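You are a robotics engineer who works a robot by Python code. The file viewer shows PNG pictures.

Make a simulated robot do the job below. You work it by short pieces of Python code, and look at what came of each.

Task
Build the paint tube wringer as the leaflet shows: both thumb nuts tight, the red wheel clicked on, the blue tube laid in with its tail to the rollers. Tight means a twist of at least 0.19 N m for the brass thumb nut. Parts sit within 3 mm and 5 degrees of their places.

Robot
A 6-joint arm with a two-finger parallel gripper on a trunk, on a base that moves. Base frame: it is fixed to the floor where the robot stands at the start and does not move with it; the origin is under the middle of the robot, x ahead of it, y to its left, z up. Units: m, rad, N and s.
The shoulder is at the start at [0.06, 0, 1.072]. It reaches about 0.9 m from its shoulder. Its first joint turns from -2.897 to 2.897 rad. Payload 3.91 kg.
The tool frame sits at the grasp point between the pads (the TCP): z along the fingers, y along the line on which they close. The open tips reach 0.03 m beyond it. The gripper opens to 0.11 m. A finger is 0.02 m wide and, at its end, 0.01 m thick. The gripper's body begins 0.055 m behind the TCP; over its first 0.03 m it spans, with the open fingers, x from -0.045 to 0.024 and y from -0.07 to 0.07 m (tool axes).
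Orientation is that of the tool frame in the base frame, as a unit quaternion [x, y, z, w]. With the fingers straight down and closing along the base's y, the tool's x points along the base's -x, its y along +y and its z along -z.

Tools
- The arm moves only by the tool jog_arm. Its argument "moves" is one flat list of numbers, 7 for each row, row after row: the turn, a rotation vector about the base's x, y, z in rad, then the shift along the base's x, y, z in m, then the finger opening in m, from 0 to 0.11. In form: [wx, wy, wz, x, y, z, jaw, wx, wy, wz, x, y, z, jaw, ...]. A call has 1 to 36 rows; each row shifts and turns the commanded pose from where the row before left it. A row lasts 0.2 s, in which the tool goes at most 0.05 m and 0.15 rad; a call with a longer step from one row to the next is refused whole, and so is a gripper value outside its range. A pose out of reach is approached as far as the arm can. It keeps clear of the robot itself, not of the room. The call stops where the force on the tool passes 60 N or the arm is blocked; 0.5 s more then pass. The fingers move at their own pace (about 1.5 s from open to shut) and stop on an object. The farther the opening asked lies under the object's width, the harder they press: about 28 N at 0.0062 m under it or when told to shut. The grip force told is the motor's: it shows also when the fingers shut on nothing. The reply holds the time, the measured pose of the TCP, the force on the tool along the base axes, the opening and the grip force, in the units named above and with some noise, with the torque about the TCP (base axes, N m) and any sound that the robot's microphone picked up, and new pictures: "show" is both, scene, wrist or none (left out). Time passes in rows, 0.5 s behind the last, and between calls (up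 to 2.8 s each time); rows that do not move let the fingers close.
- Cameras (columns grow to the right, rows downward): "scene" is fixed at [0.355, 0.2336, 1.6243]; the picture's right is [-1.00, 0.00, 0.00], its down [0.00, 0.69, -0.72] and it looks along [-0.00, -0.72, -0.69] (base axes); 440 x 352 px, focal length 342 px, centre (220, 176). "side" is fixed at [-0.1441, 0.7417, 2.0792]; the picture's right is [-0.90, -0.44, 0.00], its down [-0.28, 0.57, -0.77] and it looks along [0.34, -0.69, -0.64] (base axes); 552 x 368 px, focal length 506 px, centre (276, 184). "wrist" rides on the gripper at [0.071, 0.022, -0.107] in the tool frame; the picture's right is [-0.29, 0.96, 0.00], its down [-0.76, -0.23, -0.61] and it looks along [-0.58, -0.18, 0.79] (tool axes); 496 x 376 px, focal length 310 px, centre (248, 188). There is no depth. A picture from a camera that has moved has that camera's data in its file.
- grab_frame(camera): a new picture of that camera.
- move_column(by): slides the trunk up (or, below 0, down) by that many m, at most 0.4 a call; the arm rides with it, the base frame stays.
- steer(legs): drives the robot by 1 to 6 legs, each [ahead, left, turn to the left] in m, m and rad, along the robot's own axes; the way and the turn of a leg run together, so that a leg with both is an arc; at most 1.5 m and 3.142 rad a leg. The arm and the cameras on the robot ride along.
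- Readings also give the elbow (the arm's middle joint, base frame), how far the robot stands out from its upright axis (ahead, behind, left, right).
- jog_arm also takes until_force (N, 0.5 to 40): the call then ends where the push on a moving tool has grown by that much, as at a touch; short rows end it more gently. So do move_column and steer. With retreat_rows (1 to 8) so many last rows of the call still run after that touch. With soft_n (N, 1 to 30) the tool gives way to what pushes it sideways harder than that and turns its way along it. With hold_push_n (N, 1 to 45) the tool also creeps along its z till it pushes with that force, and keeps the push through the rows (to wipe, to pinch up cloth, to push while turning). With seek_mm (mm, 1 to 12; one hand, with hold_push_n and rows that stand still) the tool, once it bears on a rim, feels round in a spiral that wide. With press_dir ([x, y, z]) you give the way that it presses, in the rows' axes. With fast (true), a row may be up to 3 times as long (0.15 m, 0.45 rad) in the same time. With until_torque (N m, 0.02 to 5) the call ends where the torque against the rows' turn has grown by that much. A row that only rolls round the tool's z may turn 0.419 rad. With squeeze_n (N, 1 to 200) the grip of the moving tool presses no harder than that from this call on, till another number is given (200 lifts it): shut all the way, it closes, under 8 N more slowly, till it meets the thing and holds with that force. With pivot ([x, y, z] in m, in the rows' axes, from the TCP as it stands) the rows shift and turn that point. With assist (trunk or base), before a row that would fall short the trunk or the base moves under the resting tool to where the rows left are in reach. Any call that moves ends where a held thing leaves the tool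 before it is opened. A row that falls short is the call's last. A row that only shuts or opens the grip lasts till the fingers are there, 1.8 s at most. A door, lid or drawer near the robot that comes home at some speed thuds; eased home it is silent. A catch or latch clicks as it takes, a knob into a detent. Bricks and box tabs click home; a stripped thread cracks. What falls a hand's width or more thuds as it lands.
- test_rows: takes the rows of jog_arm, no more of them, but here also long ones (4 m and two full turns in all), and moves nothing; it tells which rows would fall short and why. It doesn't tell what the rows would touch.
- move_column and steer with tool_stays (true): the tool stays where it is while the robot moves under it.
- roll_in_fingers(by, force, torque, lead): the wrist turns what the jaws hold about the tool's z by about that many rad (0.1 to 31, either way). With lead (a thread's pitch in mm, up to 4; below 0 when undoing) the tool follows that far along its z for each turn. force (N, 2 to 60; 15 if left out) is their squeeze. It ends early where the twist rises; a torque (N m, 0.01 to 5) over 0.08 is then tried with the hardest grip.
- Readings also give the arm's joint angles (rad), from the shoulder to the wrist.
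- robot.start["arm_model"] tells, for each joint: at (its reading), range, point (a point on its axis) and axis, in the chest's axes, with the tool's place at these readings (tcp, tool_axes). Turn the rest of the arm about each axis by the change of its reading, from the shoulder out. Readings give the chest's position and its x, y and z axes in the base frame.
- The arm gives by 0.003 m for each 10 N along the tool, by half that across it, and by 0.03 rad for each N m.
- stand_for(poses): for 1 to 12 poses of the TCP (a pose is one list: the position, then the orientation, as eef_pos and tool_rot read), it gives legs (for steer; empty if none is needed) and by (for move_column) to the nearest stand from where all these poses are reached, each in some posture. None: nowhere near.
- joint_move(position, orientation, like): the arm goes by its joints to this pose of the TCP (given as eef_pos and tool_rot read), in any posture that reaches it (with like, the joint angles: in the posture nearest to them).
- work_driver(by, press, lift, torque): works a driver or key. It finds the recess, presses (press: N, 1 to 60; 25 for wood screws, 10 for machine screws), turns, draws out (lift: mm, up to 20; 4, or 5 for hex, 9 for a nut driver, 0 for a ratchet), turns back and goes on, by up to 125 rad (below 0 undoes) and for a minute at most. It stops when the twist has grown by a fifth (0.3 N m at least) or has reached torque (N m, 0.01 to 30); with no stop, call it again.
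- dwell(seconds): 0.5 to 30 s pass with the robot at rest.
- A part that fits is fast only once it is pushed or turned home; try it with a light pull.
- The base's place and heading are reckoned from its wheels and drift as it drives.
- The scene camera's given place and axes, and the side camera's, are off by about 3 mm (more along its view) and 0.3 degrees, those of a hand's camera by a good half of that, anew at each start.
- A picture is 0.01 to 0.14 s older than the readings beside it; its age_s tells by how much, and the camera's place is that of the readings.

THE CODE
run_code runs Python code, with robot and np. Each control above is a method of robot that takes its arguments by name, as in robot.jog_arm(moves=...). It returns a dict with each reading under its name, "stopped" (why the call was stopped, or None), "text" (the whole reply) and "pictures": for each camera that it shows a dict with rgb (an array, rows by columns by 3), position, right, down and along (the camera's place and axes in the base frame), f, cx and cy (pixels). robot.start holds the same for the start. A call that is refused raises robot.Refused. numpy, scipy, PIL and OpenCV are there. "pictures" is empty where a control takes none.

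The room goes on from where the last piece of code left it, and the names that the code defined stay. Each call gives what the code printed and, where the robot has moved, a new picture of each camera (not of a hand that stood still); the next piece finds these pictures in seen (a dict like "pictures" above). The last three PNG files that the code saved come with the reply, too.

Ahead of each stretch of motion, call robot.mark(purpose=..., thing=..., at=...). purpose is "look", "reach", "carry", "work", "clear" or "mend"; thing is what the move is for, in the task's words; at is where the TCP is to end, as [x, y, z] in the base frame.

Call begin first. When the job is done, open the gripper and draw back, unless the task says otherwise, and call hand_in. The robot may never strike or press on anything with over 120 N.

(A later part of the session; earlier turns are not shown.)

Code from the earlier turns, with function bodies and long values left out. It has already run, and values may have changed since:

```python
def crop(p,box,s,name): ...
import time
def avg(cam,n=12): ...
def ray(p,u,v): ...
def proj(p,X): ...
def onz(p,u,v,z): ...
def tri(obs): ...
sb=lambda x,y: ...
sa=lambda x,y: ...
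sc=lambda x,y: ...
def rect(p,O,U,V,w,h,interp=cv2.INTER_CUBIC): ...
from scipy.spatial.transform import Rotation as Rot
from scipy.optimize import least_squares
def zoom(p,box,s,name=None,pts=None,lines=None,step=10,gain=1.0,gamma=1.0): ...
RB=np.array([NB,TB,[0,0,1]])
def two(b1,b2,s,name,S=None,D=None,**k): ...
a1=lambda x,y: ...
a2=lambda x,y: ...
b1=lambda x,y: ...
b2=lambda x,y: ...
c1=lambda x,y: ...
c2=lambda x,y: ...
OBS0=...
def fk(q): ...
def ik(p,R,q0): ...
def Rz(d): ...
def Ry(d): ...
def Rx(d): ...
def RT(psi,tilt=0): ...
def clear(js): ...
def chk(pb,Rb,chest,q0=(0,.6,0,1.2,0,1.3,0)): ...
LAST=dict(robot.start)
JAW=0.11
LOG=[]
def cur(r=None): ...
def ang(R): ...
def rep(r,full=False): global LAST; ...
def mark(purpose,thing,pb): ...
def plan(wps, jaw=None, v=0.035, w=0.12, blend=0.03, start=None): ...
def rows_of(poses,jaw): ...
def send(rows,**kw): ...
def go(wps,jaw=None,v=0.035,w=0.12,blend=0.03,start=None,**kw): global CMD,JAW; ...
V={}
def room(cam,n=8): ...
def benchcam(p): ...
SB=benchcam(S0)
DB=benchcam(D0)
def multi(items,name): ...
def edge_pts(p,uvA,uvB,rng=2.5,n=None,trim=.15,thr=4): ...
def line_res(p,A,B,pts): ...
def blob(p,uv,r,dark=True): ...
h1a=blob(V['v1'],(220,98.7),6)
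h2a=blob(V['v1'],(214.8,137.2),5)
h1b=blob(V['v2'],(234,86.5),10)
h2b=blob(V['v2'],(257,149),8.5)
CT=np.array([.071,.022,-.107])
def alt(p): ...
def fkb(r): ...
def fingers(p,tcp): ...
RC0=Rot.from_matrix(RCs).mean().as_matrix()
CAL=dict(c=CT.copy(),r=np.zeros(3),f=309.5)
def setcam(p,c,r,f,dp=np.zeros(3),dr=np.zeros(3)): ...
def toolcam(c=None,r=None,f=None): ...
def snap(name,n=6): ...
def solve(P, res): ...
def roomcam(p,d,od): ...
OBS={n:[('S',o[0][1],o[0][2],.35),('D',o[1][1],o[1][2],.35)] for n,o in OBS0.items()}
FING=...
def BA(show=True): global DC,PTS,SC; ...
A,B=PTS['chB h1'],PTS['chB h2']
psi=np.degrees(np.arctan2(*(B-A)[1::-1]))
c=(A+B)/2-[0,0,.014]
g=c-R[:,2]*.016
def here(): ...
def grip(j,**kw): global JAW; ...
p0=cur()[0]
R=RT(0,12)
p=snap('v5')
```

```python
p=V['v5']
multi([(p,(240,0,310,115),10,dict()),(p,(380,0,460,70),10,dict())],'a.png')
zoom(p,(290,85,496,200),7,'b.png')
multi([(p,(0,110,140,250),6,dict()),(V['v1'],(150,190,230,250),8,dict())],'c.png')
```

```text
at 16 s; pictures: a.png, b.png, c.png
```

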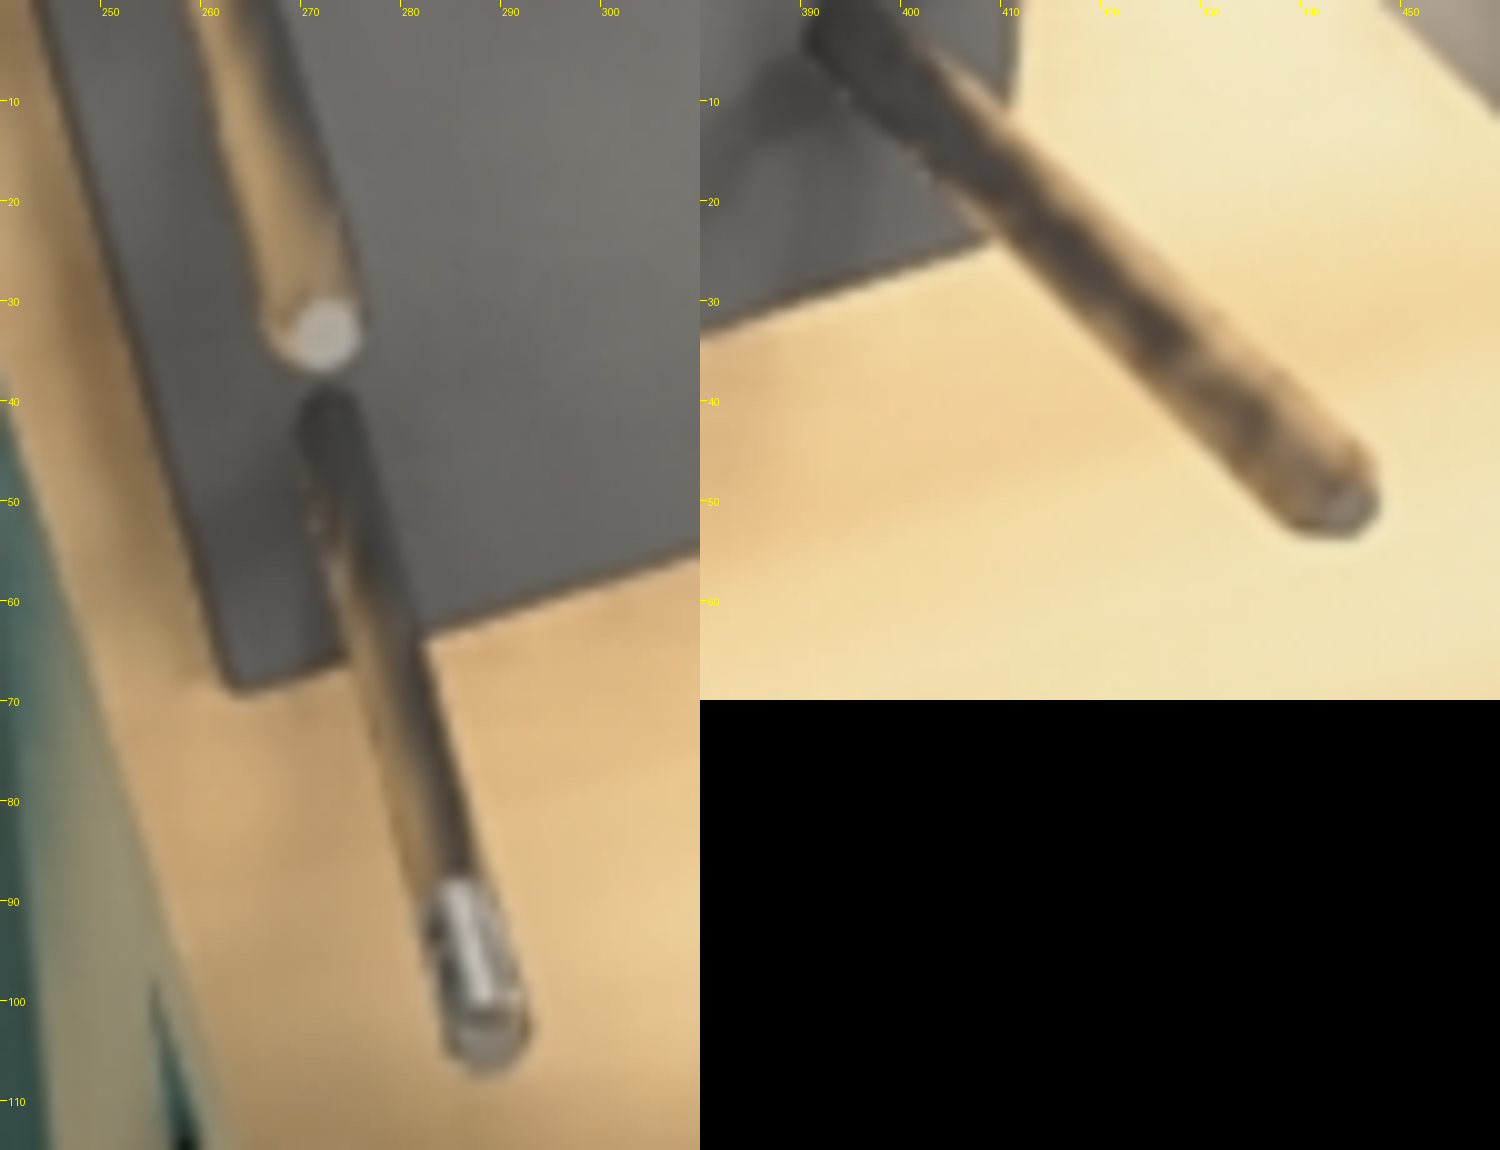

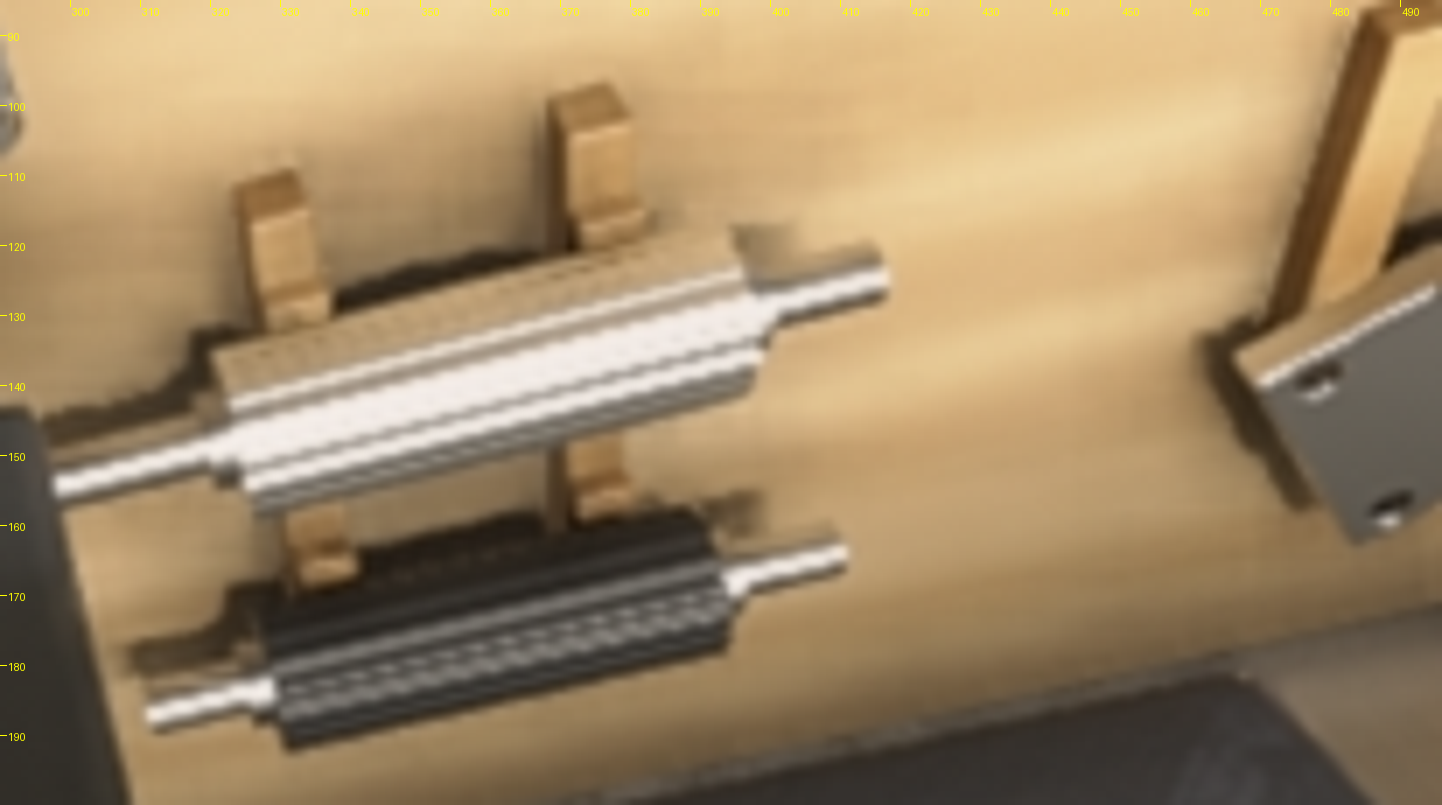

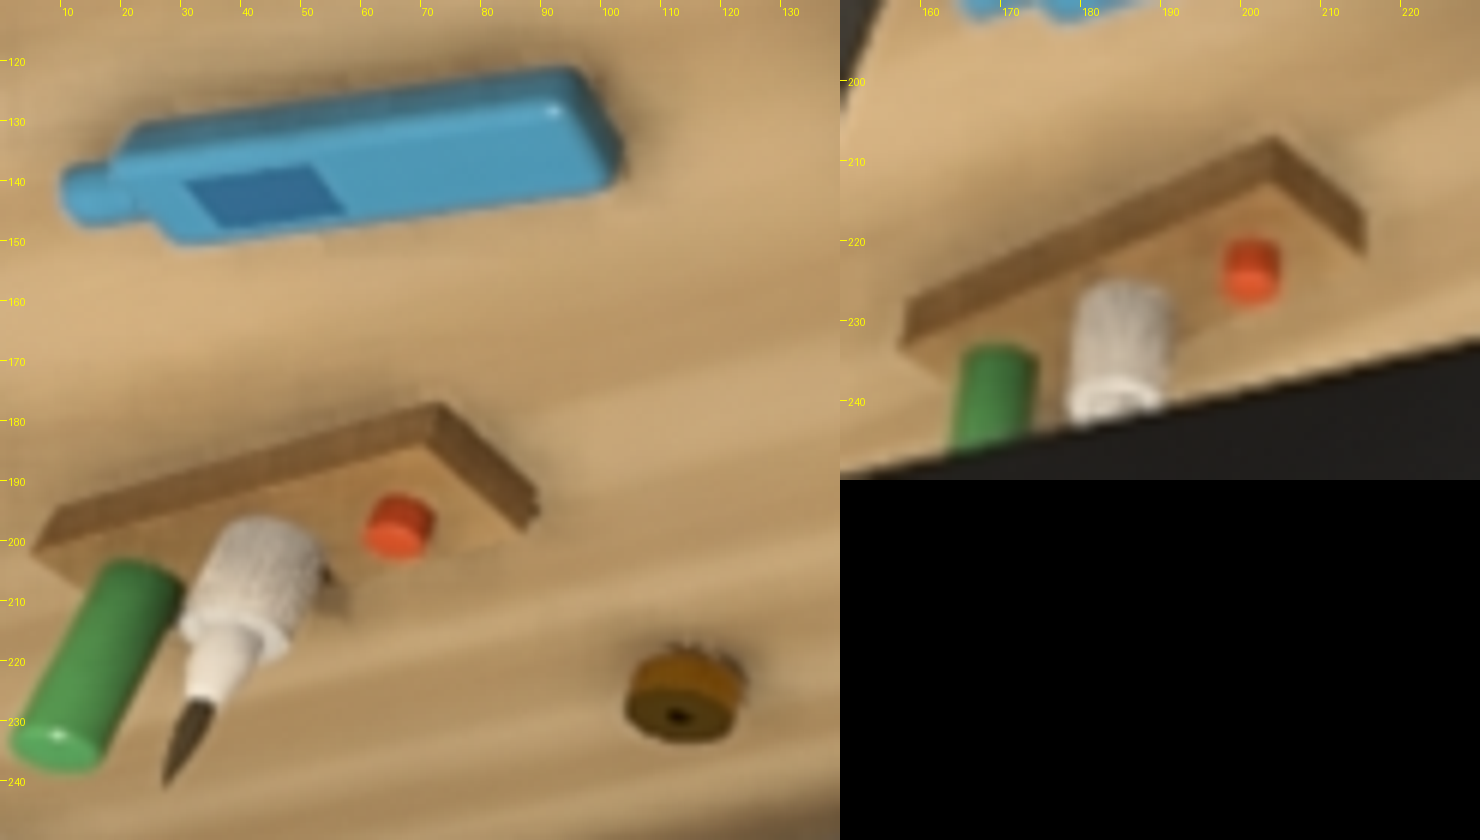

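```python
def add(n,*os): OBS.setdefault(n,[]).extend(os)
add('FRtop',('v5',*blob(V['v5'],(272.6,33.4),4.5,False),.3));print(OBS['FRtop'])
OBS['FRtop'][-1]=('v5',272.6,33.4,.3)
add('BRtop',('v5',288.7,104.2,.3));add('BLtop',('v5',444.4,50.7,.4));add('BRbot',('v5',272.7,41.3,.5));add('BLbot',('v5',394.2,2.3,.8))
add('blkL',('v5',410.2,163,1));add('blkR',('v5',310.7,185.6,1));add('stL',('v5',416,123.3,1))
add('w1',('v5',73.6,176.6,.5),('v1',204.3,206.5,.5));add('w2',('v5',70.7,183.7,.5),('v1',204,212.6,.5));add('w3',('v5',4.8,202.2,.5),('v1',157,233.4,.5));add('w4',('v5',9.3,194.3,.5),('v1',158.2,227.5,.5))
add('nut2',('v5',113.2,229.2,.4),('S',173.2,137.6,.6))
add('pl2',('v5',478,139.5,.8));add('pl1',('v5',488.5,158,.8))
def lab(p,uv,r):
    g=p['f64'];yy,xx=np.mgrid[:g.shape[0],:g.shape[1]]+.5
    c0=g[int(uv[1]),int(uv[0])];w=np.clip(1.5-np.linalg.norm(g-c0,axis=2)/25,0,1)*(np.hypot(xx-uv[0],yy-uv[1])<r)
    from scipy.ndimage import label,binary_dilation
    L,_=label(w>.6);w=w*binary_dilation(L==L[int(uv[1]),int(uv[0])])
    print(w.sum());return (w*xx).sum()/w.sum(),(w*yy).sum()/w.sum()
add('label',('v5',*lab(V['v5'],(44,142.6),16),.3),('v1',*lab(V['v1'],(188,185.5),11),.3),('v2',*lab(V['v2'],(263,209.5),14),.3));print(OBS['label'])
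p=V['v3']
add('chB h1',('v3',*blob(p,(234,141),13),.3));add('chB h2',('v3',*blob(p,(262,207),9.5),.3))
add('chB b',('v3',237.2,32.2,.4));add('chB b2',('v3',212,40.4,.4));add('chB t1',('v3',254.8,219.5,.4));add('chB t2',('v3',280,214.2,.4));add('chB t3',('v3',209,127,.4));add('chB t4',('v3',244,116.4,.4))
EDG=[]
for v,key,A,B in [('v5','R',(243,2),(261.5,66)),('v5','B',(286,63),(406,25)),('v1','R',(315,4),(351,95)),('v1','B',(383,84.5),(472,39.5))]:
    EDG.append((v,key,edge_pts(V[v],A,B,trim=.03,n=8)))
def bpt(d,x,y,z): return np.array([*d['b0'],d['bz']])+Rz(d['byaw'])@[x,y,z]
def cpt(d,x,y,z): return np.array([*d['cB'],d['tz']])+Rz(d['cByaw'])@[x,y,z]
EXP=dict(b0=([.5135,-.331],.1),bz=(.792,.1),byaw=(0.,10),dx=(.044,.01),dy=(.1,.01),hs=(.085,.1),hl=(.095,.1),eR=(.06,.1),eB=(.044,.1),
 cB=([.461,-.516],.1),tz=(.78,.1),cByaw=(-42.,10),cw=(.064,.1),ct=(.014,.1),ch=(.072,.1))
def ex0(d,cams):
    out=[]
    for n,sx,sy,h in [('FR',-1,-1,'hs'),('BR',1,-1,'hl'),('FL',-1,1,'hl'),('BL',1,1,'hs')]:
        out.append((d['X'+n+'bot']-bpt(d,sx*d['dx']/2,sy*d['dy']/2,0))/.00007);out.append((d['X'+n+'top']-bpt(d,sx*d['dx']/2,sy*d['dy']/2,d[h]))/.00007)
    w,t,h=d['cw']/2,d['ct']/2,d['ch']
    for n,x in [('h1',(-d['dx']/2,0,h)),('h2',(d['dx']/2,0,h)),('b',(-w,t,0)),('b2',(-w,-t,0)),('t1',(w,-t,h)),('t2',(w,t,h)),('t3',(-w,-t,h)),('t4',(-w,t,h))]:
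        out.append((d['XchB '+n]-cpt(d,*x))/.00007)
    for v,key,pts in EDG:
        A,B=(bpt(d,-.05,-d['eR'],0),bpt(d,.04,-d['eR'],0)) if key=='R' else (bpt(d,d['eB'],-.05,0),bpt(d,d['eB'],.05,0))
        out.append(line_res(cams[v],A,B,pts)/.5)
    return out
EX=[ex0];SOL=None
def BA(show=False):
    global SC,DC,PTS,SOL
    vs=sorted({o[0] for os in OBS.values() for o in os}-{'S','D'})
    P=dict(c=(CT,.003),r=(np.zeros(3),.004),f=(309.5,1.),S=(np.zeros(6),[.004]*3+[.005]*3),D=(np.zeros(6),[.004]*3+[.005]*3),od=(np.zeros(3),[.02,.02,.01]),fw=(.009,.001),fd=(0.,.001),fz=(.03,.001),**EXP)
    for v in vs: P[v]=(np.zeros(6),[.0003]*3+[.0015]*3)
    cams={'S':SC,'D':DC,**V}
    for n,os in OBS.items(): P['X'+n]=(tri([(cams[o[0]],o[1],o[2]) for o in os])[0],.1)
    def mk(d): return {'S':roomcam(SB,d['S'],d['od']),'D':roomcam(DB,d['D'],d['od']),**{v:setcam(V[v],d['c'],d['r'],d['f'],d[v][:3],d[v][3:]) for v in vs}}
    by={}
    for n,os in OBS.items():
        for o in os: by.setdefault(o[0],[]).append(('X'+n,o[1:]))
    by={v:([a for a,_ in l],np.array([b for _,b in l])) for v,l in by.items()}
    def res(d):
        cams=mk(d);out=[]
        for v,(ns,ob) in by.items(): out.append((proj(cams[v],[d[n] for n in ns])-ob[:,:2])/ob[:,2:])
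        tc=toolcam(d['c'],d['r'],d['f'])
        for o,sy,sx,u,v in FING: out.append((proj(tc,[sx*d['fw'],sy*(o/2+d['fd']),d['fz']])-[u,v])/.5)
        for e in EX: out+=e(d,cams)
        return out
    d,sd=solve(P,res);cams=mk(d)
    for k in d:
        if k[0]!='X': print(k,np.round(d[k],4),np.round(sd[k],4) if k not in vs else '')
        else:
            rs=[(o[0],np.round(proj(cams[o[0]],d[k])-o[1:3],1).tolist()) for o in OBS[k[1:]]]
            if show or max(np.abs(r[1]).max() for r in rs)>.9: print(k,d[k],sd[k],rs)
    SC,DC=cams['S'],cams['D'];PTS={k[1:]:v for k,v in d.items() if k[0]=='X'}
    CAL.update(c=d['c'],r=d['r'],f=d['f'])
    for n,p in V.items(): p.update(cams[n] if n in cams else setcam(p,CAL['c'],CAL['r'],CAL['f']))
    SOL=d;return d
t=time.time();d=BA();print(time.time()-t)
for k in['FRtop','BRtop','FLtop','BLtop','nut2','stL','stR','blkL','blkR','pl1','pl2','chA h1','chA h2']:print(k,PTS[k])
```

```text
[('S', 211.22222222222223, 184.11111111111111, 0.35), ('D', 299.0, 200.11111111111111, 0.35), ('v5', np.float64(272.2863071009447), np.float64(33.453044250950896), 0.3)]
181.7610237559957
84.73420137603267
134.66402362277995
[('v5', np.float64(44.31264654432526), np.float64(142.89321732066284), 0.3), ('v1', np.float64(188.30637913105107), np.float64(185.48885354330815), 0.3), ('v2', np.float64(263.1390870479669), np.float64(209.2069594332937), 0.3)]
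rms 0.45 n 555
c [ 0.0729  0.0216 -0.1066] [0.0005 0.0003 0.0011]
r [-0.0027 -0.0025 -0.0021] [0.002  0.0019 0.0015]
f 309.5939 0.8329
S [ 0.0009 -0.0008 -0.0054 -0.0059  0.0028  0.0024] [0.0036 0.0033 0.0033 0.0033 0.0032 0.0036]
D [-0.001   0.0014  0.0013  0.0004 -0.0009 -0.0012] [0.0036 0.0034 0.0037 0.0027 0.0026 0.0033]
od [-0.0029  0.0161  0.0013] [0.0049 0.0058 0.0046]
fw 0.0096 0.0001
fd 0.0005 0.0002
fz 0.0301 0.0009
b0 [ 0.5136 -0.3316] [0.0008 0.0005]
bz 0.7916 0.0016
byaw -0.202 0.1732
dx 0.0442 0.0003
dy 0.1009 0.0005
hs 0.0851 0.0006
hl 0.0939 0.0007
eR 0.0654 0.0003
eB 0.0444 0.0003
cB [ 0.4618 -0.5172] [0.0005 0.0005]
tz 0.7788 0.0015
cByaw -42.1169 0.1646
cw 0.0633 0.0004
ct 0.0135 0.0001
ch 0.0711 0.0006
v1 [ 0.0001  0.     -0.0001  0.0005 -0.0007 -0.0002] 
v2 [-0.0002 -0.0003 -0.0003 -0.0003  0.0019  0.0009] 
v3 [ 0.      0.0001  0.0001  0.0002 -0.0004 -0.0001] 
v5 [-0.      0.0002  0.0003 -0.0002 -0.0007 -0.0007] 
XchB t3 [ 0.4339 -0.501   0.8498] [0.0004 0.0005 0.0012] [('v1', [1.1, 0.2]), ('v2', [-0.2, 0.4]), ('v3', [-0.3, -0.2])]
4.057981491088867
FRtop [ 0.4913 -0.3819  0.8767]
BRtop [ 0.5355 -0.3821  0.8854]
FLtop [ 0.4917 -0.2811  0.8854]
BLtop [ 0.5359 -0.2812  0.8766]
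nut2 [ 0.7291 -0.6731  0.7921]
stL [ 0.6604 -0.2574  0.8063]
stR [ 0.6634 -0.4008  0.8027]
blkL [ 0.7203 -0.2583  0.8075]
blkR [ 0.7255 -0.3779  0.8023]
pl1 [ 0.7616 -0.1552  0.7945]
pl2 [ 0.7207 -0.1775  0.7957]
chA h1 [ 0.5672 -0.1012  0.8538]
chA h2 [ 0.526  -0.1156  0.851 ]
at 16 s; pictures: none, as the robot has not moved
```

```python
def cheek_edges(w=.032,t=.007,h=.0715,s=.005):
    return [((-w,-t,0),(-w,t,0)),((-w,-t,0),(-w,-t,h)),((-w,t,0),(-w,t,h)),((-w,-t,h),(-w,t,h)),((-w,-t,h),(-s,-t,h)),((-w,t,h),(-s,t,h)),((-w,t,0),(w*.6,t,0)),((s,-t,h),(w,-t,h))]
def fit_pose(p,edges,t0,R0,pts=(),st=.002,sr=.02,rng=2.5,iters=2):
    t,R=np.array(t0),R0
    for it in range(iters):
        E=[(np.array(A),np.array(B),edge_pts(p,*proj(p,[t+R@np.array(A),t+R@np.array(B)]),rng=rng if it==0 else 1.5)) for A,B in edges]
        def res(d):
            Rr=Rot.from_rotvec(d['r']).as_matrix()@R0
            return [line_res(p,d['t']+Rr@A,d['t']+Rr@B,q)/.3/np.sqrt(max(1,len(q)/3)) for A,B,q in E]+[(proj(p,d['t']+Rr@np.array(X))-uv)/.25 for X,uv in pts]
        d,sd=solve(dict(t=(np.array(t0),st),r=(np.zeros(3),sr)),res);t=d['t'];R=Rot.from_rotvec(d['r']).as_matrix()@R0
    print('edge res',[round(float(np.mean(line_res(p,t+R@A,t+R@B,q))),2) if len(q) else None for A,B,q in E],'sd',sd['t'],np.degrees(sd['r']))
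    return t,R
def intool(p):
    q=dict(p);q.update(toolcam());return q
def tcp_of(p): return p['position']-p['R']@CAL['c']
eul=lambda R:np.round(Rot.from_matrix(R).as_euler('ZYX',degrees=True),2)
p3=V['v3'];t0=p3['R'].T@(cpt(d,0,0,0)-tcp_of(p3));R0=p3['R'].T@Rz(d['cByaw'])
print(t0,eul(RT(0,12)@R0))
CE=cheek_edges(d['cw']/2,d['ct']/2,d['ch'])
for n in['v3','v4','v5']:
    q=intool(V[n]);hx=(-d['dx']/2,0,d['ch'])
    tH,RH=fit_pose(q,CE,t0,R0,pts=[(hx,blob(q,proj(q,t0+R0@hx),13))],st=.001,sr=.01)
    print(n,tH,eul(RT(0,12)@RH))
```

```text
[ 0.012  -0.0006  0.0729] [-0.21  0.08  0.06]
rms 0.69 n 104
rms 0.58 n 112
edge res [0.0, -0.14, 0.0, 0.15, 0.5, -0.34, 0.04, -0.09] sd [0.0001 0.0001 0.0005] [0.0891 0.1387 0.134 ]
v3 [ 0.0123 -0.0004  0.0713] [-0.09  0.04 -0.05]
rms 1.03 n 108
rms 0.48 n 109
edge res [0.01, -0.09, -0.04, 0.15, 0.31, -0.28, 0.02, -0.05] sd [0.0001 0.0001 0.0005] [0.0877 0.1354 0.1302]
v4 [0.012  0.0001 0.0722] [0.05 0.23 0.1 ]
rms 0.83 n 110
rms 0.74 n 111
edge res [-0.04, -0.19, -0.01, -0.14, 0.18, -0.24, 0.06, -0.06] sd [0.0001 0.0001 0.0005] [0.0903 0.1491 0.1328]
v5 [0.0121 0.0002 0.0709] [ 0.26 -0.23 -0.04]
at 16 s; pictures: none, as the robot has not moved
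```

```python
tH=np.array([.012,.0001,.0725]);R=RT(-.25,12)
tgt=np.array([.5134,-.382,.889])-R@tH
def here():
    p=V[list(V)[-1]]
    if np.linalg.norm(p['tcp']-cur()[0])>1e-6: return cur()
    return tcp_of(p),Rot.from_matrix([p['R'],cur()[1],fkb(LAST)[1]]).mean().as_matrix()
print(ang(here()[1]),ang(fkb(LAST)[1]))
r=go([(tgt,R)],v=0.012,start=here());print(tgt)
p=snap('v6')
zoom(p,(190,0,430,130),6,'a.png',pts=[PTS[k] for k in['BLtop','BLbot','BRtop','FRtop']],lines=[[bpt(d,d['eB'],-.05,0),bpt(d,d['eB'],.05,0)]])
print(proj(p,PTS['BLtop']))
s=room('scene');s.update({k:SC[k] for k in('position','right','down','along')});zoom(s,(170,140,240,210),12,'b.png')
```

```text
[-0.22 11.87  0.2 ] [-0.23 11.87  0.19]
t 17.7 p [ 0.5118 -0.3822  0.9644] ang [-0.26 11.9   0.13] F [-0.1 -0.8 -1.6] T [-0.    0.01 -0.03] open 0.0137 grip 28.0 stop None {"joints allow a turn about the tool's z of": [2.793, -2.967]}
[ 0.5101 -0.3821  0.9624]
v6 ang from cam [-0.25 11.93  0.22] offs [-5.4 -0.6 -3.1]
[410.8276  56.9858]
at 18 s; pictures: scene, wrist, side, a.png, b.png
```

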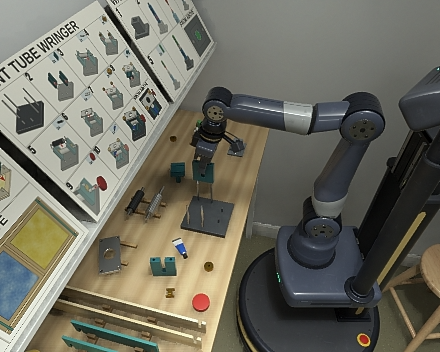

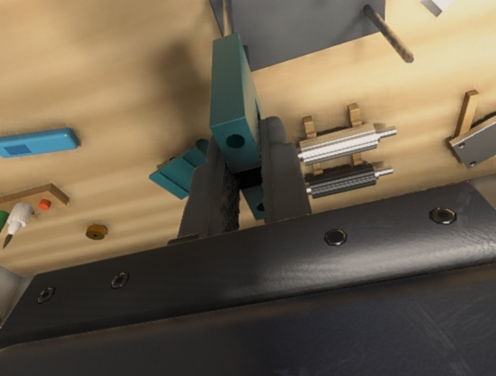

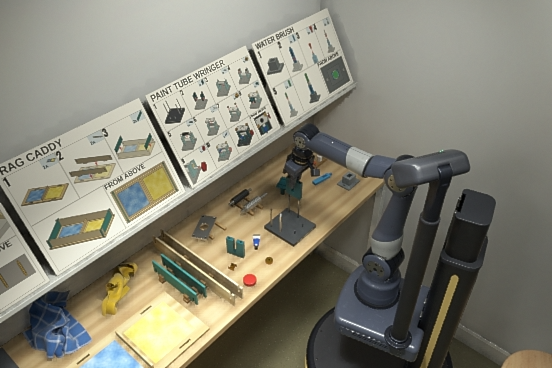

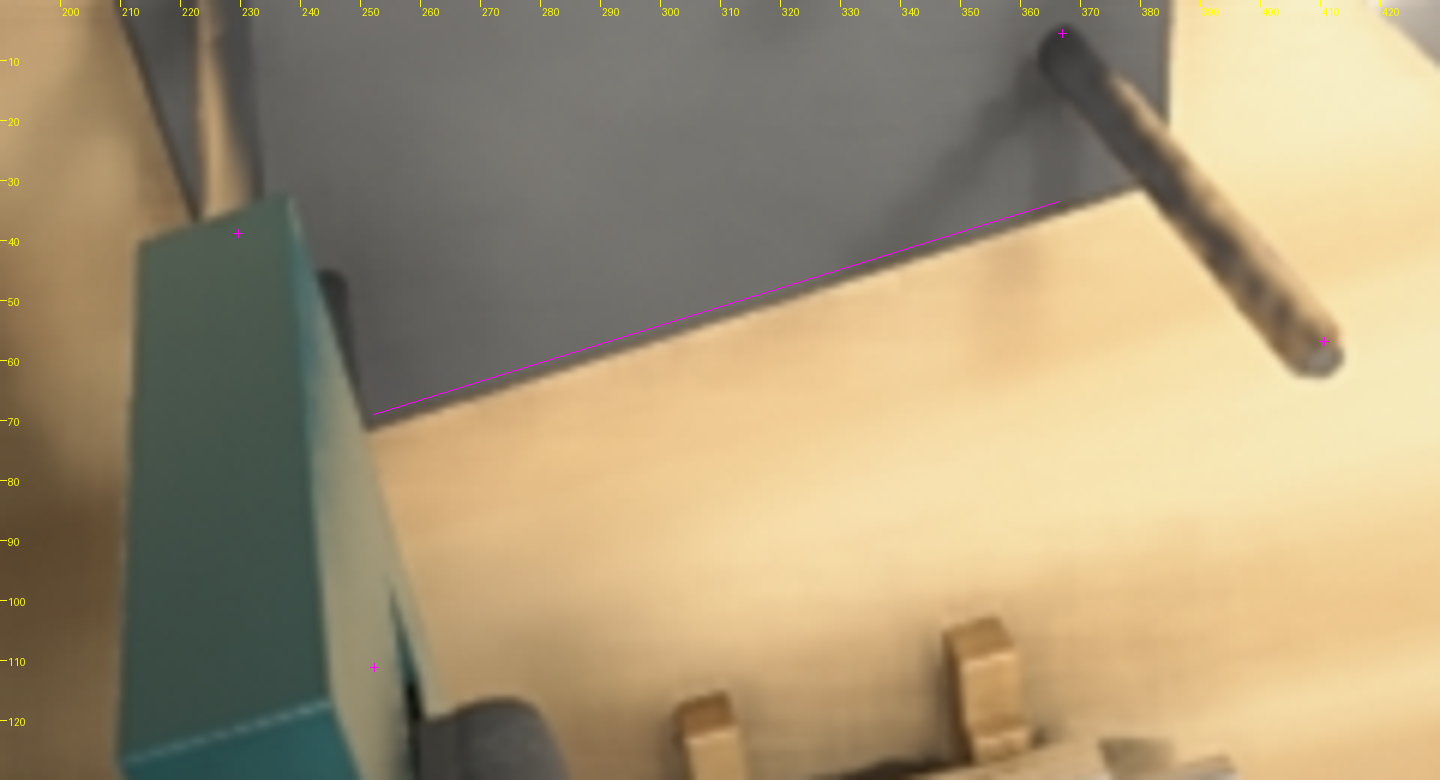

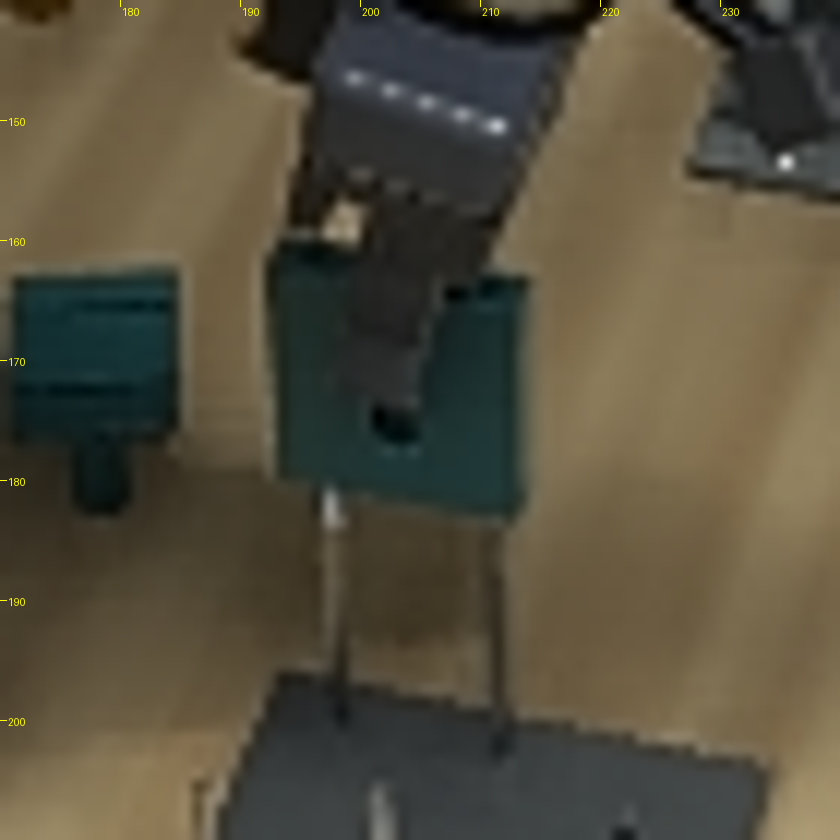

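```python
camR=lambda n:Rot.from_matrix(V[n]['Rc_given']).as_matrix()@RC0.T
CM={}
CM['v1']=(V['v1']['tcp'].copy(),cur(LOG[2])[1])
CM['v2']=(np.array([.466,-.5195,.833])-RT(-42,12)[:,2]*.071,RT(-42,12))
CM['v3']=(CM['v2'][0]+g-V['v2']['tcp'],RT(psi,12)@camR('v2').T@CM['v2'][1]);CM['v4']=CM['v3']
CM['v5']=(CM['v4'][0]+np.array([.505,-.405,.972])-V['v4']['tcp'],RT(0,12)@camR('v4').T@CM['v4'][1])
R5=Rot.from_matrix([V['v5']['R'],cur(LOG[-2])[1],fkb(LOG[-2])[1]]).mean().as_matrix()
CM['v6']=(CM['v5'][0]+tgt-tcp_of(V['v5']),RT(-.25,12)@R5.T@CM['v5'][1])
LG=dict(zip(['v1','v2','v3','v4','v5','v6'],LOG[2:]))
eo=[];ro=[]
for n,(pc,Rc) in CM.items():
    e=[(cur(LG[n])[0]-pc)*1e3,(fkb(LG[n])[0]-pc)*1e3];rr=[np.degrees(Rot.from_matrix(x@Rc.T).as_rotvec()) for x in(cur(LG[n])[1],fkb(LG[n])[1],camR(n))]
    print(n,*[np.round(x,1) for x in e],*[np.round(x,2) for x in rr]);eo.append(e[0]);ro+=rr
eo=np.mean(eo,0)/1e3;ro=Rot.from_rotvec(np.radians(np.mean(ro,0))).as_matrix();print(eo,eul(ro))
for n,(pc,Rc) in CM.items():
    V[n]['tcp_read']=V[n]['tcp'];V[n]['tcp']=pc+eo;V[n]['Rcmd']=ro@Rc
del V['v0']
CMD=(V['v6']['tcp'].copy(),V['v6']['Rcmd'].copy())
def setcam(p,c,r,f,dp=np.zeros(3),dr=np.zeros(3)):
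    Rt=Rot.from_rotvec(dr).as_matrix()@p['Rcmd'];Rc=Rt@RC0@Rot.from_rotvec(r).as_matrix()
    return dict(position=p['tcp']+dp+Rt@c,right=Rc[:,0],down=Rc[:,1],along=Rc[:,2],f=f,cx=p['cx'],cy=p['cy'],R=Rt)
def snap(name,n=6):
    q=benchcam(avg('wrist',n))
    q['tcp_read'],q['Rread']=cur();q['opening']=LAST['opening'];q['pos_given']=q['position'];q['tcp'],q['Rcmd']=CMD[0].copy(),CMD[1].copy()
    q['Rc_given']=np.array([q['right'],q['down'],q['along']]).T
    q.update(setcam(q,CAL['c'],CAL['r'],CAL['f']));V[name]=q
    print(name,'cmd',CMD[0],ang(CMD[1]),'| eef,fk,cam - cmd',*[np.round((x-CMD[0])*1e3,1) for x in(cur()[0],fkb(LAST)[0],q['pos_given']-CMD[1]@CT)],*[np.round(np.degrees(Rot.from_matrix(x@CMD[1].T).as_rotvec()),2) for x in(cur()[1],fkb(LAST)[1],camR(name))])
    return q
def go(wps,jaw=None,v=0.035,w=0.12,blend=0.03,**kw):
    global JAW,CMD
    if jaw is not None: JAW=jaw
    poses=plan(wps,v=v,w=w,blend=blend,start=CMD);rows=rows_of(poses,JAW)
    assert len(rows)<=36,len(rows)
    r=send(rows,**kw);CMD=poses[-1]
    if r['stopped']: print('STOPPED',r['stopped'],'fk',fkb(r)[0])
    return r
p=V['v6']
add('BLtop',('v6',410.5,59.7,.3));add('BLbot',('v6',367,8.3,.5));add('label',('v6',*lab(p,(12,151),16),.5))
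EDG.append(('v6','B',edge_pts(p,(253,71.5),(378,31.8),trim=.03,n=8)));EDG.append(('v6','R',edge_pts(p,(209.5,2),(221,32),trim=.03,n=4)))
OBS['label'].pop()
add('nut2',('v6',*blob(p,(94.5,235),3.5),.4))
d=BA()
p=V['v6'];print('bottom',tcp_of(p)+p['R']@tH,ang(p['R']),'studs',(PTS['FRtop']+PTS['BRtop'])/2)
```

```text
v1 [0. 0. 0.] [1.1 0.4 0.4] [0. 0. 0.] [ 0.03 -0.07  0.14] [ 0.02 -0.06  0.08]
v2 [ 0.5  0.5 -0.2] [ 0.6  0.4 -0.2] [0.03 0.01 0.13] [0.01 0.09 0.11] [ 0.03 -0.   -0.01]
v3 [ 0.9  0.4 -0.5] [ 1.4  0.1 -0.2] [0.05 0.01 0.19] [-0.03  0.05  0.04] [-0.08 -0.    0.15]
v4 [ 1.   0.5 -0.7] [ 1.6  0.7 -0.2] [0.05 0.01 0.19] [-0.03  0.05  0.15] [-0.08  0.02  0.16]
v5 [ 0.2 -0.6 -1.5] [ 1.   0.1 -0.5] [0.05 0.06 0.03] [ 0.12  0.09 -0.03] [ 0.21  0.15 -0.04]
v6 [ 1.9 -0.6  0.8] [1.2 0.4 0.1] [ 0.25  0.19 -0.01] [ 0.34  0.2  -0.01] [0.34 0.15 0.02]
[ 0.0008  0.     -0.0004] [0.07 0.05 0.07]
176.3716983894131
rms 0.46 n 579
c [ 0.0732  0.0215 -0.1072] [0.0005 0.0003 0.0011]
r [-0.0028 -0.0021 -0.0003] [0.002  0.0018 0.0014]
f 308.7737 0.8645
S [ 0.0008 -0.0006 -0.0053 -0.0065  0.0027  0.0023] [0.0036 0.0033 0.0033 0.0033 0.0032 0.0036]
D [-0.0009  0.0012  0.0012  0.0003 -0.0012 -0.0013] [0.0036 0.0034 0.0036 0.0026 0.0026 0.0033]
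od [-0.0029  0.016   0.0009] [0.0049 0.0056 0.0045]
fw 0.0097 0.0001
fd 0.0008 0.0002
fz 0.0299 0.0009
b0 [ 0.5132 -0.3312] [0.0008 0.0004]
bz 0.7932 0.0016
byaw -0.1272 0.1542
dx 0.044 0.0002
dy 0.1008 0.0005
hs 0.0847 0.0006
hl 0.0938 0.0007
eR 0.0654 0.0003
eB 0.0444 0.0003
cB [ 0.4614 -0.5167] [0.0005 0.0005]
tz 0.7801 0.0015
cByaw -42.1886 0.1601
cw 0.0629 0.0004
ct 0.0135 0.0001
ch 0.0712 0.0006
v1 [ 0.     -0.0001  0.0001 -0.0011 -0.002   0.0003] 
v2 [-0.0002 -0.0003 -0.0001 -0.0007  0.0016  0.0003] 
v3 [ 0.0004  0.0002  0.0002 -0.0003 -0.0001  0.0003] 
v5 [-0.0002 -0.0001 -0.0003  0.0006  0.0004 -0.0009] 
v6 [ 0.0001  0.0003  0.0001  0.0026  0.0009 -0.0008] 
XchB t3 [ 0.4335 -0.5005  0.8513] [0.0004 0.0005 0.0012] [('v1', [1.1, 0.2]), ('v2', [-0.1, 0.4]), ('v3', [-0.3, -0.2])]
bottom [ 0.514  -0.3811  0.8899] [-0.22 11.98  0.1 ] studs [ 0.5131 -0.3816  0.8824]
at 18 s; pictures: none, as the robot has not moved
```

```python
FKO=np.array([.0004,.0003,.0003])
def push(deltas,**kw):
    # straight small rows in bench axes; after a stop the commanded pose is re-estimated from the joints
    global CMD
    deltas=np.array(deltas,float)
    r=send([[0,0,0]+list(RB.T@x)+[JAW] for x in deltas],**kw)
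    want=CMD[0]+deltas.sum(0);f=fkb(r)[0]-FKO
    print('wanted',want,'fk',f)
    if r['stopped'] or 'hold_push_n' in kw or 'soft_n' in kw:
        u=deltas[-1]/max(np.linalg.norm(deltas[-1]),1e-9)
        CMD=((f if('seek_mm' in kw or 'soft_n' in kw or not u.any()) else want+u*((f-want)@u)),CMD[1])
    else: CMD=(want,CMD[1])
    return r
mark('carry','teal side cheek',[.5095,-.382,.866])
r=push([[-.0008,-.0005,-.001]]+[[0,0,-.002]]*8+[[0,0,-.005]]*15+[[0,0,-.0015]]*6,until_force=5)
p=snap('v7');print('bottom',CMD[0]+CMD[1]@tH)
```

```text
t 20.3 p [ 0.51   -0.3831  0.9464] ang [-0.25 11.8   0.  ] F [-0.8  2.1 -1.7] T [ 0.09  0.05 -0.05] open 0.0137 grip 28.2 stop stopped in row 11: the force on the tool changed by as much as was asked; the commanded pose now lies on the row's line, as far along as the tool got {"joints allow a turn about the tool's z of": [2.793, -2.967], 'stopped in row 11': "the force on the tool changed by as much as was asked; the commanded pose now lies on the row's line, as far along as the tool got"}
wanted [ 0.5098 -0.3821  0.8622] fk [ 0.5094 -0.3827  0.9461]
v7 cmd [ 0.5098 -0.3821  0.9461] [-0.14 12.03 -0.05] | eef,fk,cam - cmd [ 0.2 -1.   0.3] [-0.1 -0.3  0.3] [ 0.3 -3.   0.7] [ 0.05  0.23 -0.1 ] [ 0.14  0.13 -0.16] [ 0.18  0.07 -0.3 ]
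bottom [ 0.5132 -0.3821  0.8727]
at 20 s; pictures: scene, wrist, side
```

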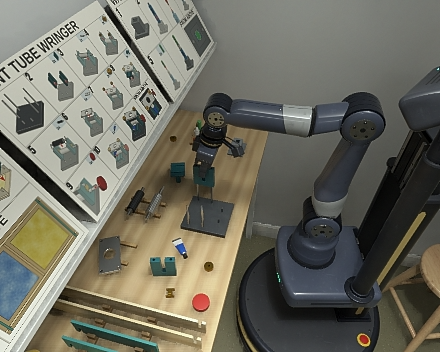

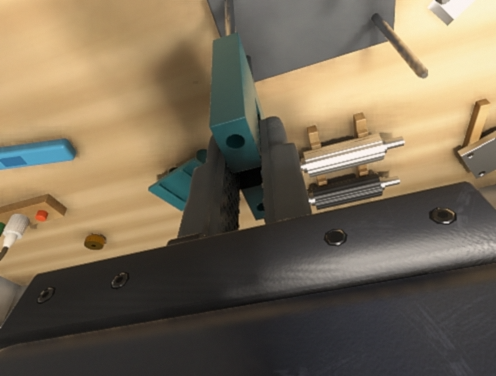

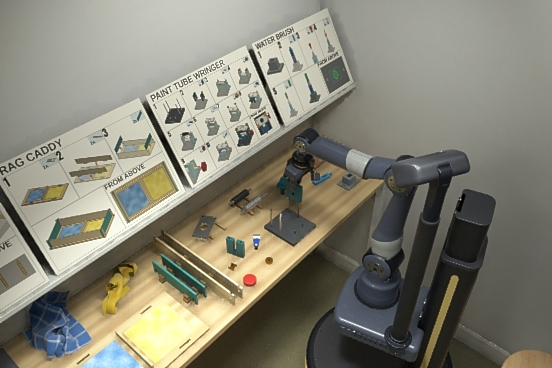

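```python
for n in['v6','v7']:
    q=intool(V[n]);hx=(-d['dx']/2,0,d['ch'])
    tt,RH=fit_pose(q,CE,t0,R0,pts=[(hx,blob(q,proj(q,t0+R0@hx),13))],st=.001,sr=.01)
    print(n,tt,eul(RT(0,12)@RH))
p=V['v7']
zoom(p,(190,0,440,130),6,'a.png',pts=[PTS[k] for k in['BLtop','BLbot','BRtop','FRtop']],lines=[[bpt(d,d['eB'],-.05,0),bpt(d,d['eB'],.05,0)],[PTS['FRbot'],PTS['FRtop']]])
```

```text
rms 1.08 n 112
rms 0.74 n 109
edge res [-0.12, -0.12, 0.09, -0.09, 0.18, -0.37, -0.0, -0.09] sd [0.0001 0.0001 0.0005] [0.0926 0.1504 0.1353]
v6 [0.0128 0.0005 0.0699] [0.19 0.21 0.16]
rms 1.34 n 112
rms 1.02 n 110
edge res [-0.1, -0.24, 0.04, -0.45, 0.22, -0.27, 0.06, -0.07] sd [0.0001 0.0001 0.0005] [0.0908 0.1551 0.1361]
v7 [0.0127 0.0005 0.0696] [ 0.3  -0.06  0.11]
at 20 s; pictures: a.png
```

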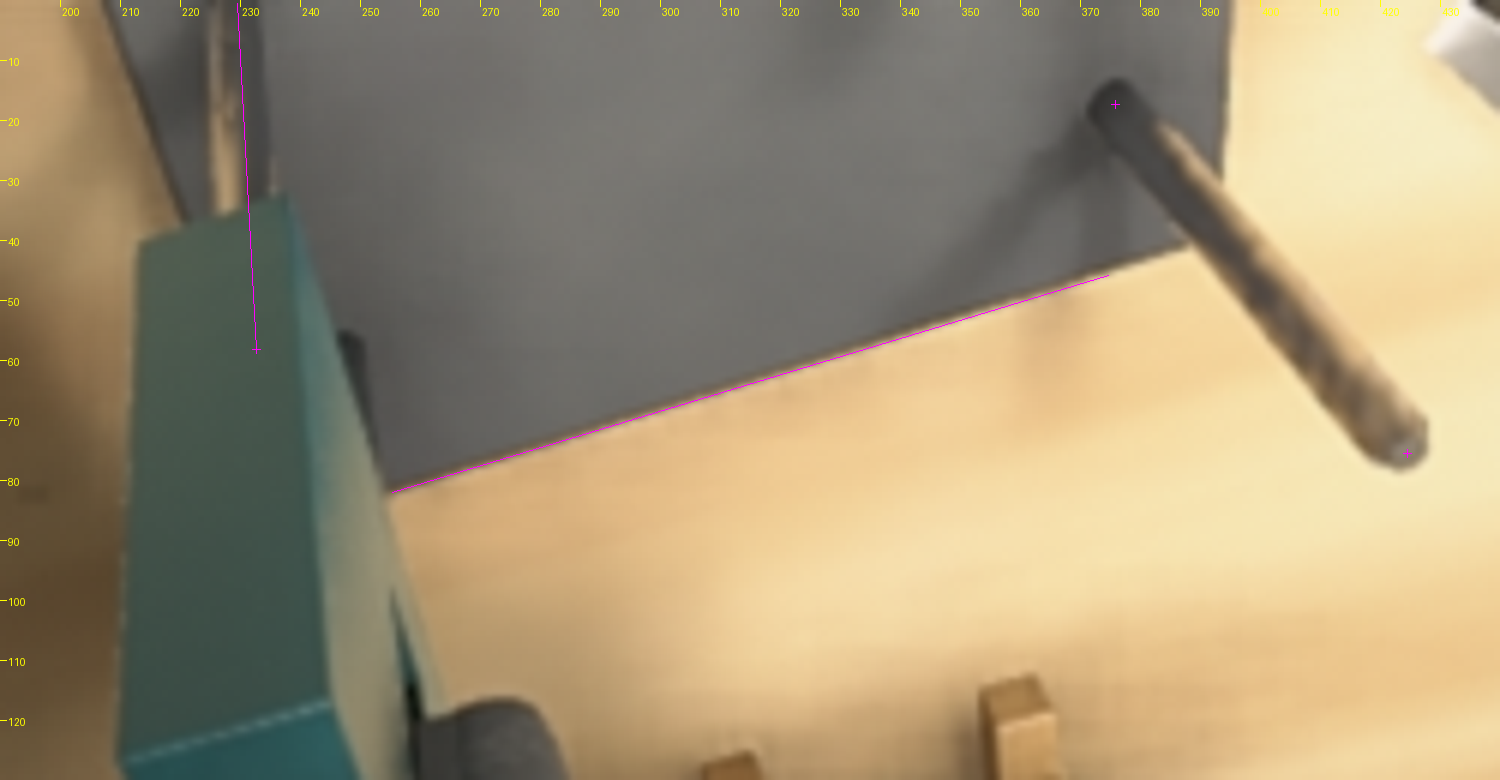

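```python
r=push([[-.0001,.0006,-.003]]+[[0,0,-.005]]*14+[[0,0,-.0015]]*8,until_force=8)
p=snap('v8');print('bottom',CMD[0]+CMD[1]@tH)
```

```text
t 21.4 p [ 0.5096 -0.3829  0.9462] ang [-0.39 12.26  0.08] F [-0.4 -0.5  0.2] T [-0.02  0.    0.  ] open 0.0137 grip 27.9 stop stopped in row 3: the force on the tool changed by as much as was asked; the commanded pose now lies on the row's line, as far along as the tool got {"joints allow a turn about the tool's z of": [2.793, -2.967], 'stopped in row 3': "the force on the tool changed by as much as was asked; the commanded pose now lies on the row's line, as far along as the tool got"}
wanted [ 0.5097 -0.3815  0.8611] fk [ 0.5091 -0.3822  0.9457]
v8 cmd [ 0.5097 -0.3815  0.9457] [-0.14 12.03 -0.05] | eef,fk,cam - cmd [-0.1 -1.4  0.5] [-0.2 -0.4  0.3] [-0.5 -1.5 -0.5] [ 0.12 -0.23 -0.22] [ 0.11 -0.16 -0.21] [ 0.15 -0.12 -0.29]
bottom [ 0.5131 -0.3815  0.8723]
at 21 s; pictures: scene, wrist, side
```

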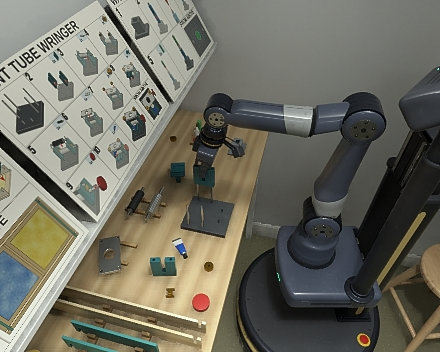

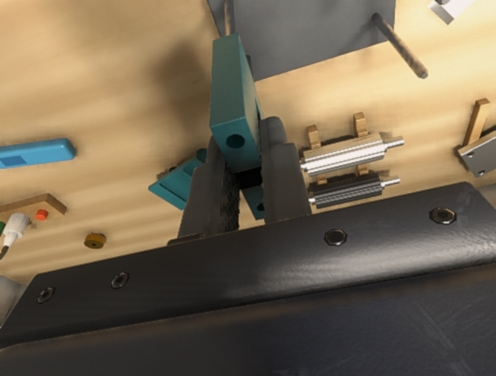

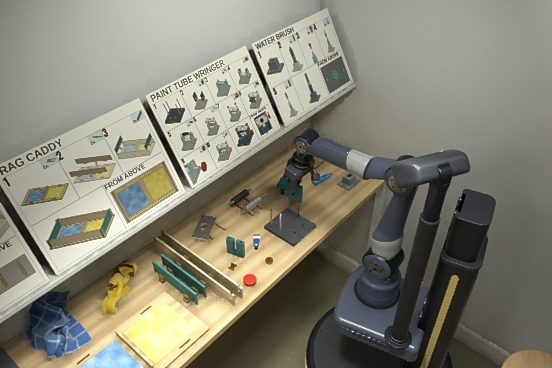

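```python
def push(deltas,**kw):
    # small rows in bench axes: [dx,dy,dz] or [dx,dy,dz,yaw deg]
    global CMD
    D=np.array([list(x)+[0]*(4-len(x)) for x in deltas],float)
    r=send([[0,0,np.radians(x[3])]+list(RB.T@x[:3])+[JAW] for x in D],**kw)
    C=np.vstack([np.zeros(4),np.cumsum(D,0)]);f=fkb(r)[0]-FKO;c=C[-1]
    print('wanted',CMD[0]+c[:3],'fk',f)
    if r['stopped'] and not('hold_push_n' in kw or 'soft_n' in kw):
        s=np.linspace(0,len(D),len(D)*50+1);Cs=np.stack([np.interp(s,np.arange(len(C)),C[:,k]) for k in range(4)],1)
        c=Cs[np.argmin(np.linalg.norm(CMD[0]+Cs[:,:3]-f,axis=1))]
    CMD=((f if('hold_push_n' in kw or 'soft_n' in kw) else CMD[0]+c[:3]),Rz(c[3])@CMD[1])
    return r
r=push([[0,.0002,-.0003,.25]]*2+[[0,.00005,-.001,.05]]*2+[[0,0,-.002]]+[[0,0,-.005]]*14+[[0,0,-.0015]]*7,until_force=8)
p=snap('v9');print('bottom',CMD[0]+CMD[1]@tH)
```

```text
t 26.9 p [ 0.509  -0.3817  0.8673] ang [ 0.54 12.14  0.08] F [-0.9 -1.   1.7] T [-0.03  0.09 -0.01] open 0.0137 grip 28.0 stop stopped in row 25: the force on the tool changed by as much as was asked; the commanded pose now lies on the row's line, as far along as the tool got {"joints allow a turn about the tool's z of": [2.793, -2.967], 'stopped in row 25': "the force on the tool changed by as much as was asked; the commanded pose now lies on the row's line, as far along as the tool got"}
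wanted [ 0.5097 -0.381   0.8606] fk [ 0.5094 -0.3813  0.8684]
v9 cmd [ 0.5097 -0.381   0.8684] [ 0.46 12.03 -0.05] | eef,fk,cam - cmd [-0.8 -0.7 -1.1] [ 0.1 -0.   0.3] [-0.1 -2.8 -1.4] [ 0.13 -0.1   0.11] [-0.02  0.07  0.13] [-0.01 -0.04  0.16]
bottom [ 0.5131 -0.381   0.795 ]
at 27 s; pictures: scene, wrist, side
```

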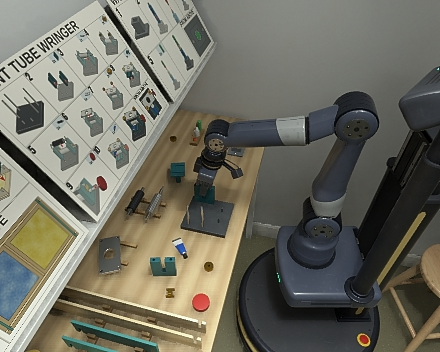

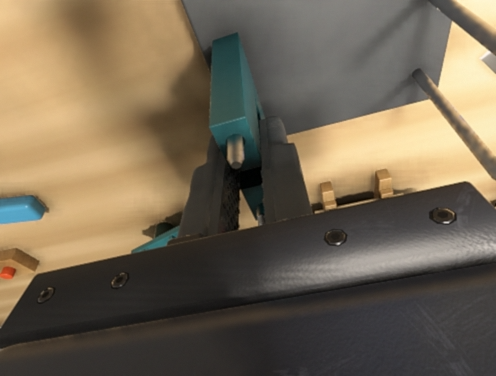

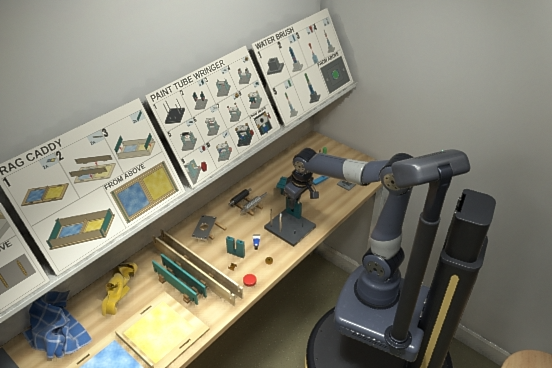

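```python
mark('clear','teal side cheek',CMD[0]+[0,0,.065])
r=grip(0.034)
A=onz(SC,*OBS['chA h2'][0][1:3],.8515);B=onz(SC,*OBS['chA h1'][0][1:3],.8515);psi=np.degrees(np.arctan2(*(B-A)[1::-1]));print(A,B,psi)
R=RT(psi,12);c=(A+B)/2-[0,0,.014];g=c-R[:,2]*.016
mark('reach','teal side cheek',g)
r=go([(CMD[0]+[0,0,.072],CMD[1]),([.52,-.2,.94],RT(10,12)),(g-R[:,2]*.052,R)],v=.04,blend=.025)
p=snap('v10')
A=onz(p,*blob(p,proj(p,A),11),.8515);B=onz(p,*blob(p,proj(p,B),9),.8515);print(A,B,np.linalg.norm(A-B),np.degrees(np.arctan2(*(B-A)[1::-1])))
zoom(p,(0,0,496,260),3,'a.png',step=20,pts=[A,B])
zoom(V['v9'],(170,0,496,230),4,'b.png',step=20,pts=[PTS[k] for k in['BLtop','BLbot','BRtop','FRtop','FLbot']])
```

```text
t 27.6 p [ 0.509  -0.3812  0.867 ] ang [ 0.56 12.04 -0.05] F [-0.1 -0.1 -0.6] T [-0.02 -0.03 -0.02] open 0.0336 grip 0.0 stop None {'mean force': [-0.31, -0.52, 0.42], "joints allow a turn about the tool's z of": [2.793, -2.967]}
[ 0.526  -0.1161  0.8515] [ 0.5682 -0.1035  0.8515] 16.713365676446223
t 30.8 p [ 0.5333 -0.115   0.9042] ang [16.61 11.95 -0.01] F [-0.1 -0.  -0.2] T [-0.02  0.    0.03] open 0.0336 grip 0.1 stop None {"joints allow a turn about the tool's z of": [2.618, -3.316]}
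v10 cmd [ 0.5335 -0.1139  0.904 ] [16.71 12.    0.  ] | eef,fk,cam - cmd [-0.2 -1.2  0.2] [ 0.8 -0.1  0.6] [ 1.5 -1.3 -0.7] [-0.03  0.05 -0.11] [ 0.01  0.05 -0.07] [-0.02  0.09 -0.06]
[ 0.5265 -0.1174  0.8515] [ 0.5655 -0.1058  0.8515] 0.04070611788551286 16.599429501694857
at 31 s; pictures: scene, wrist, side, a.png, b.png
```

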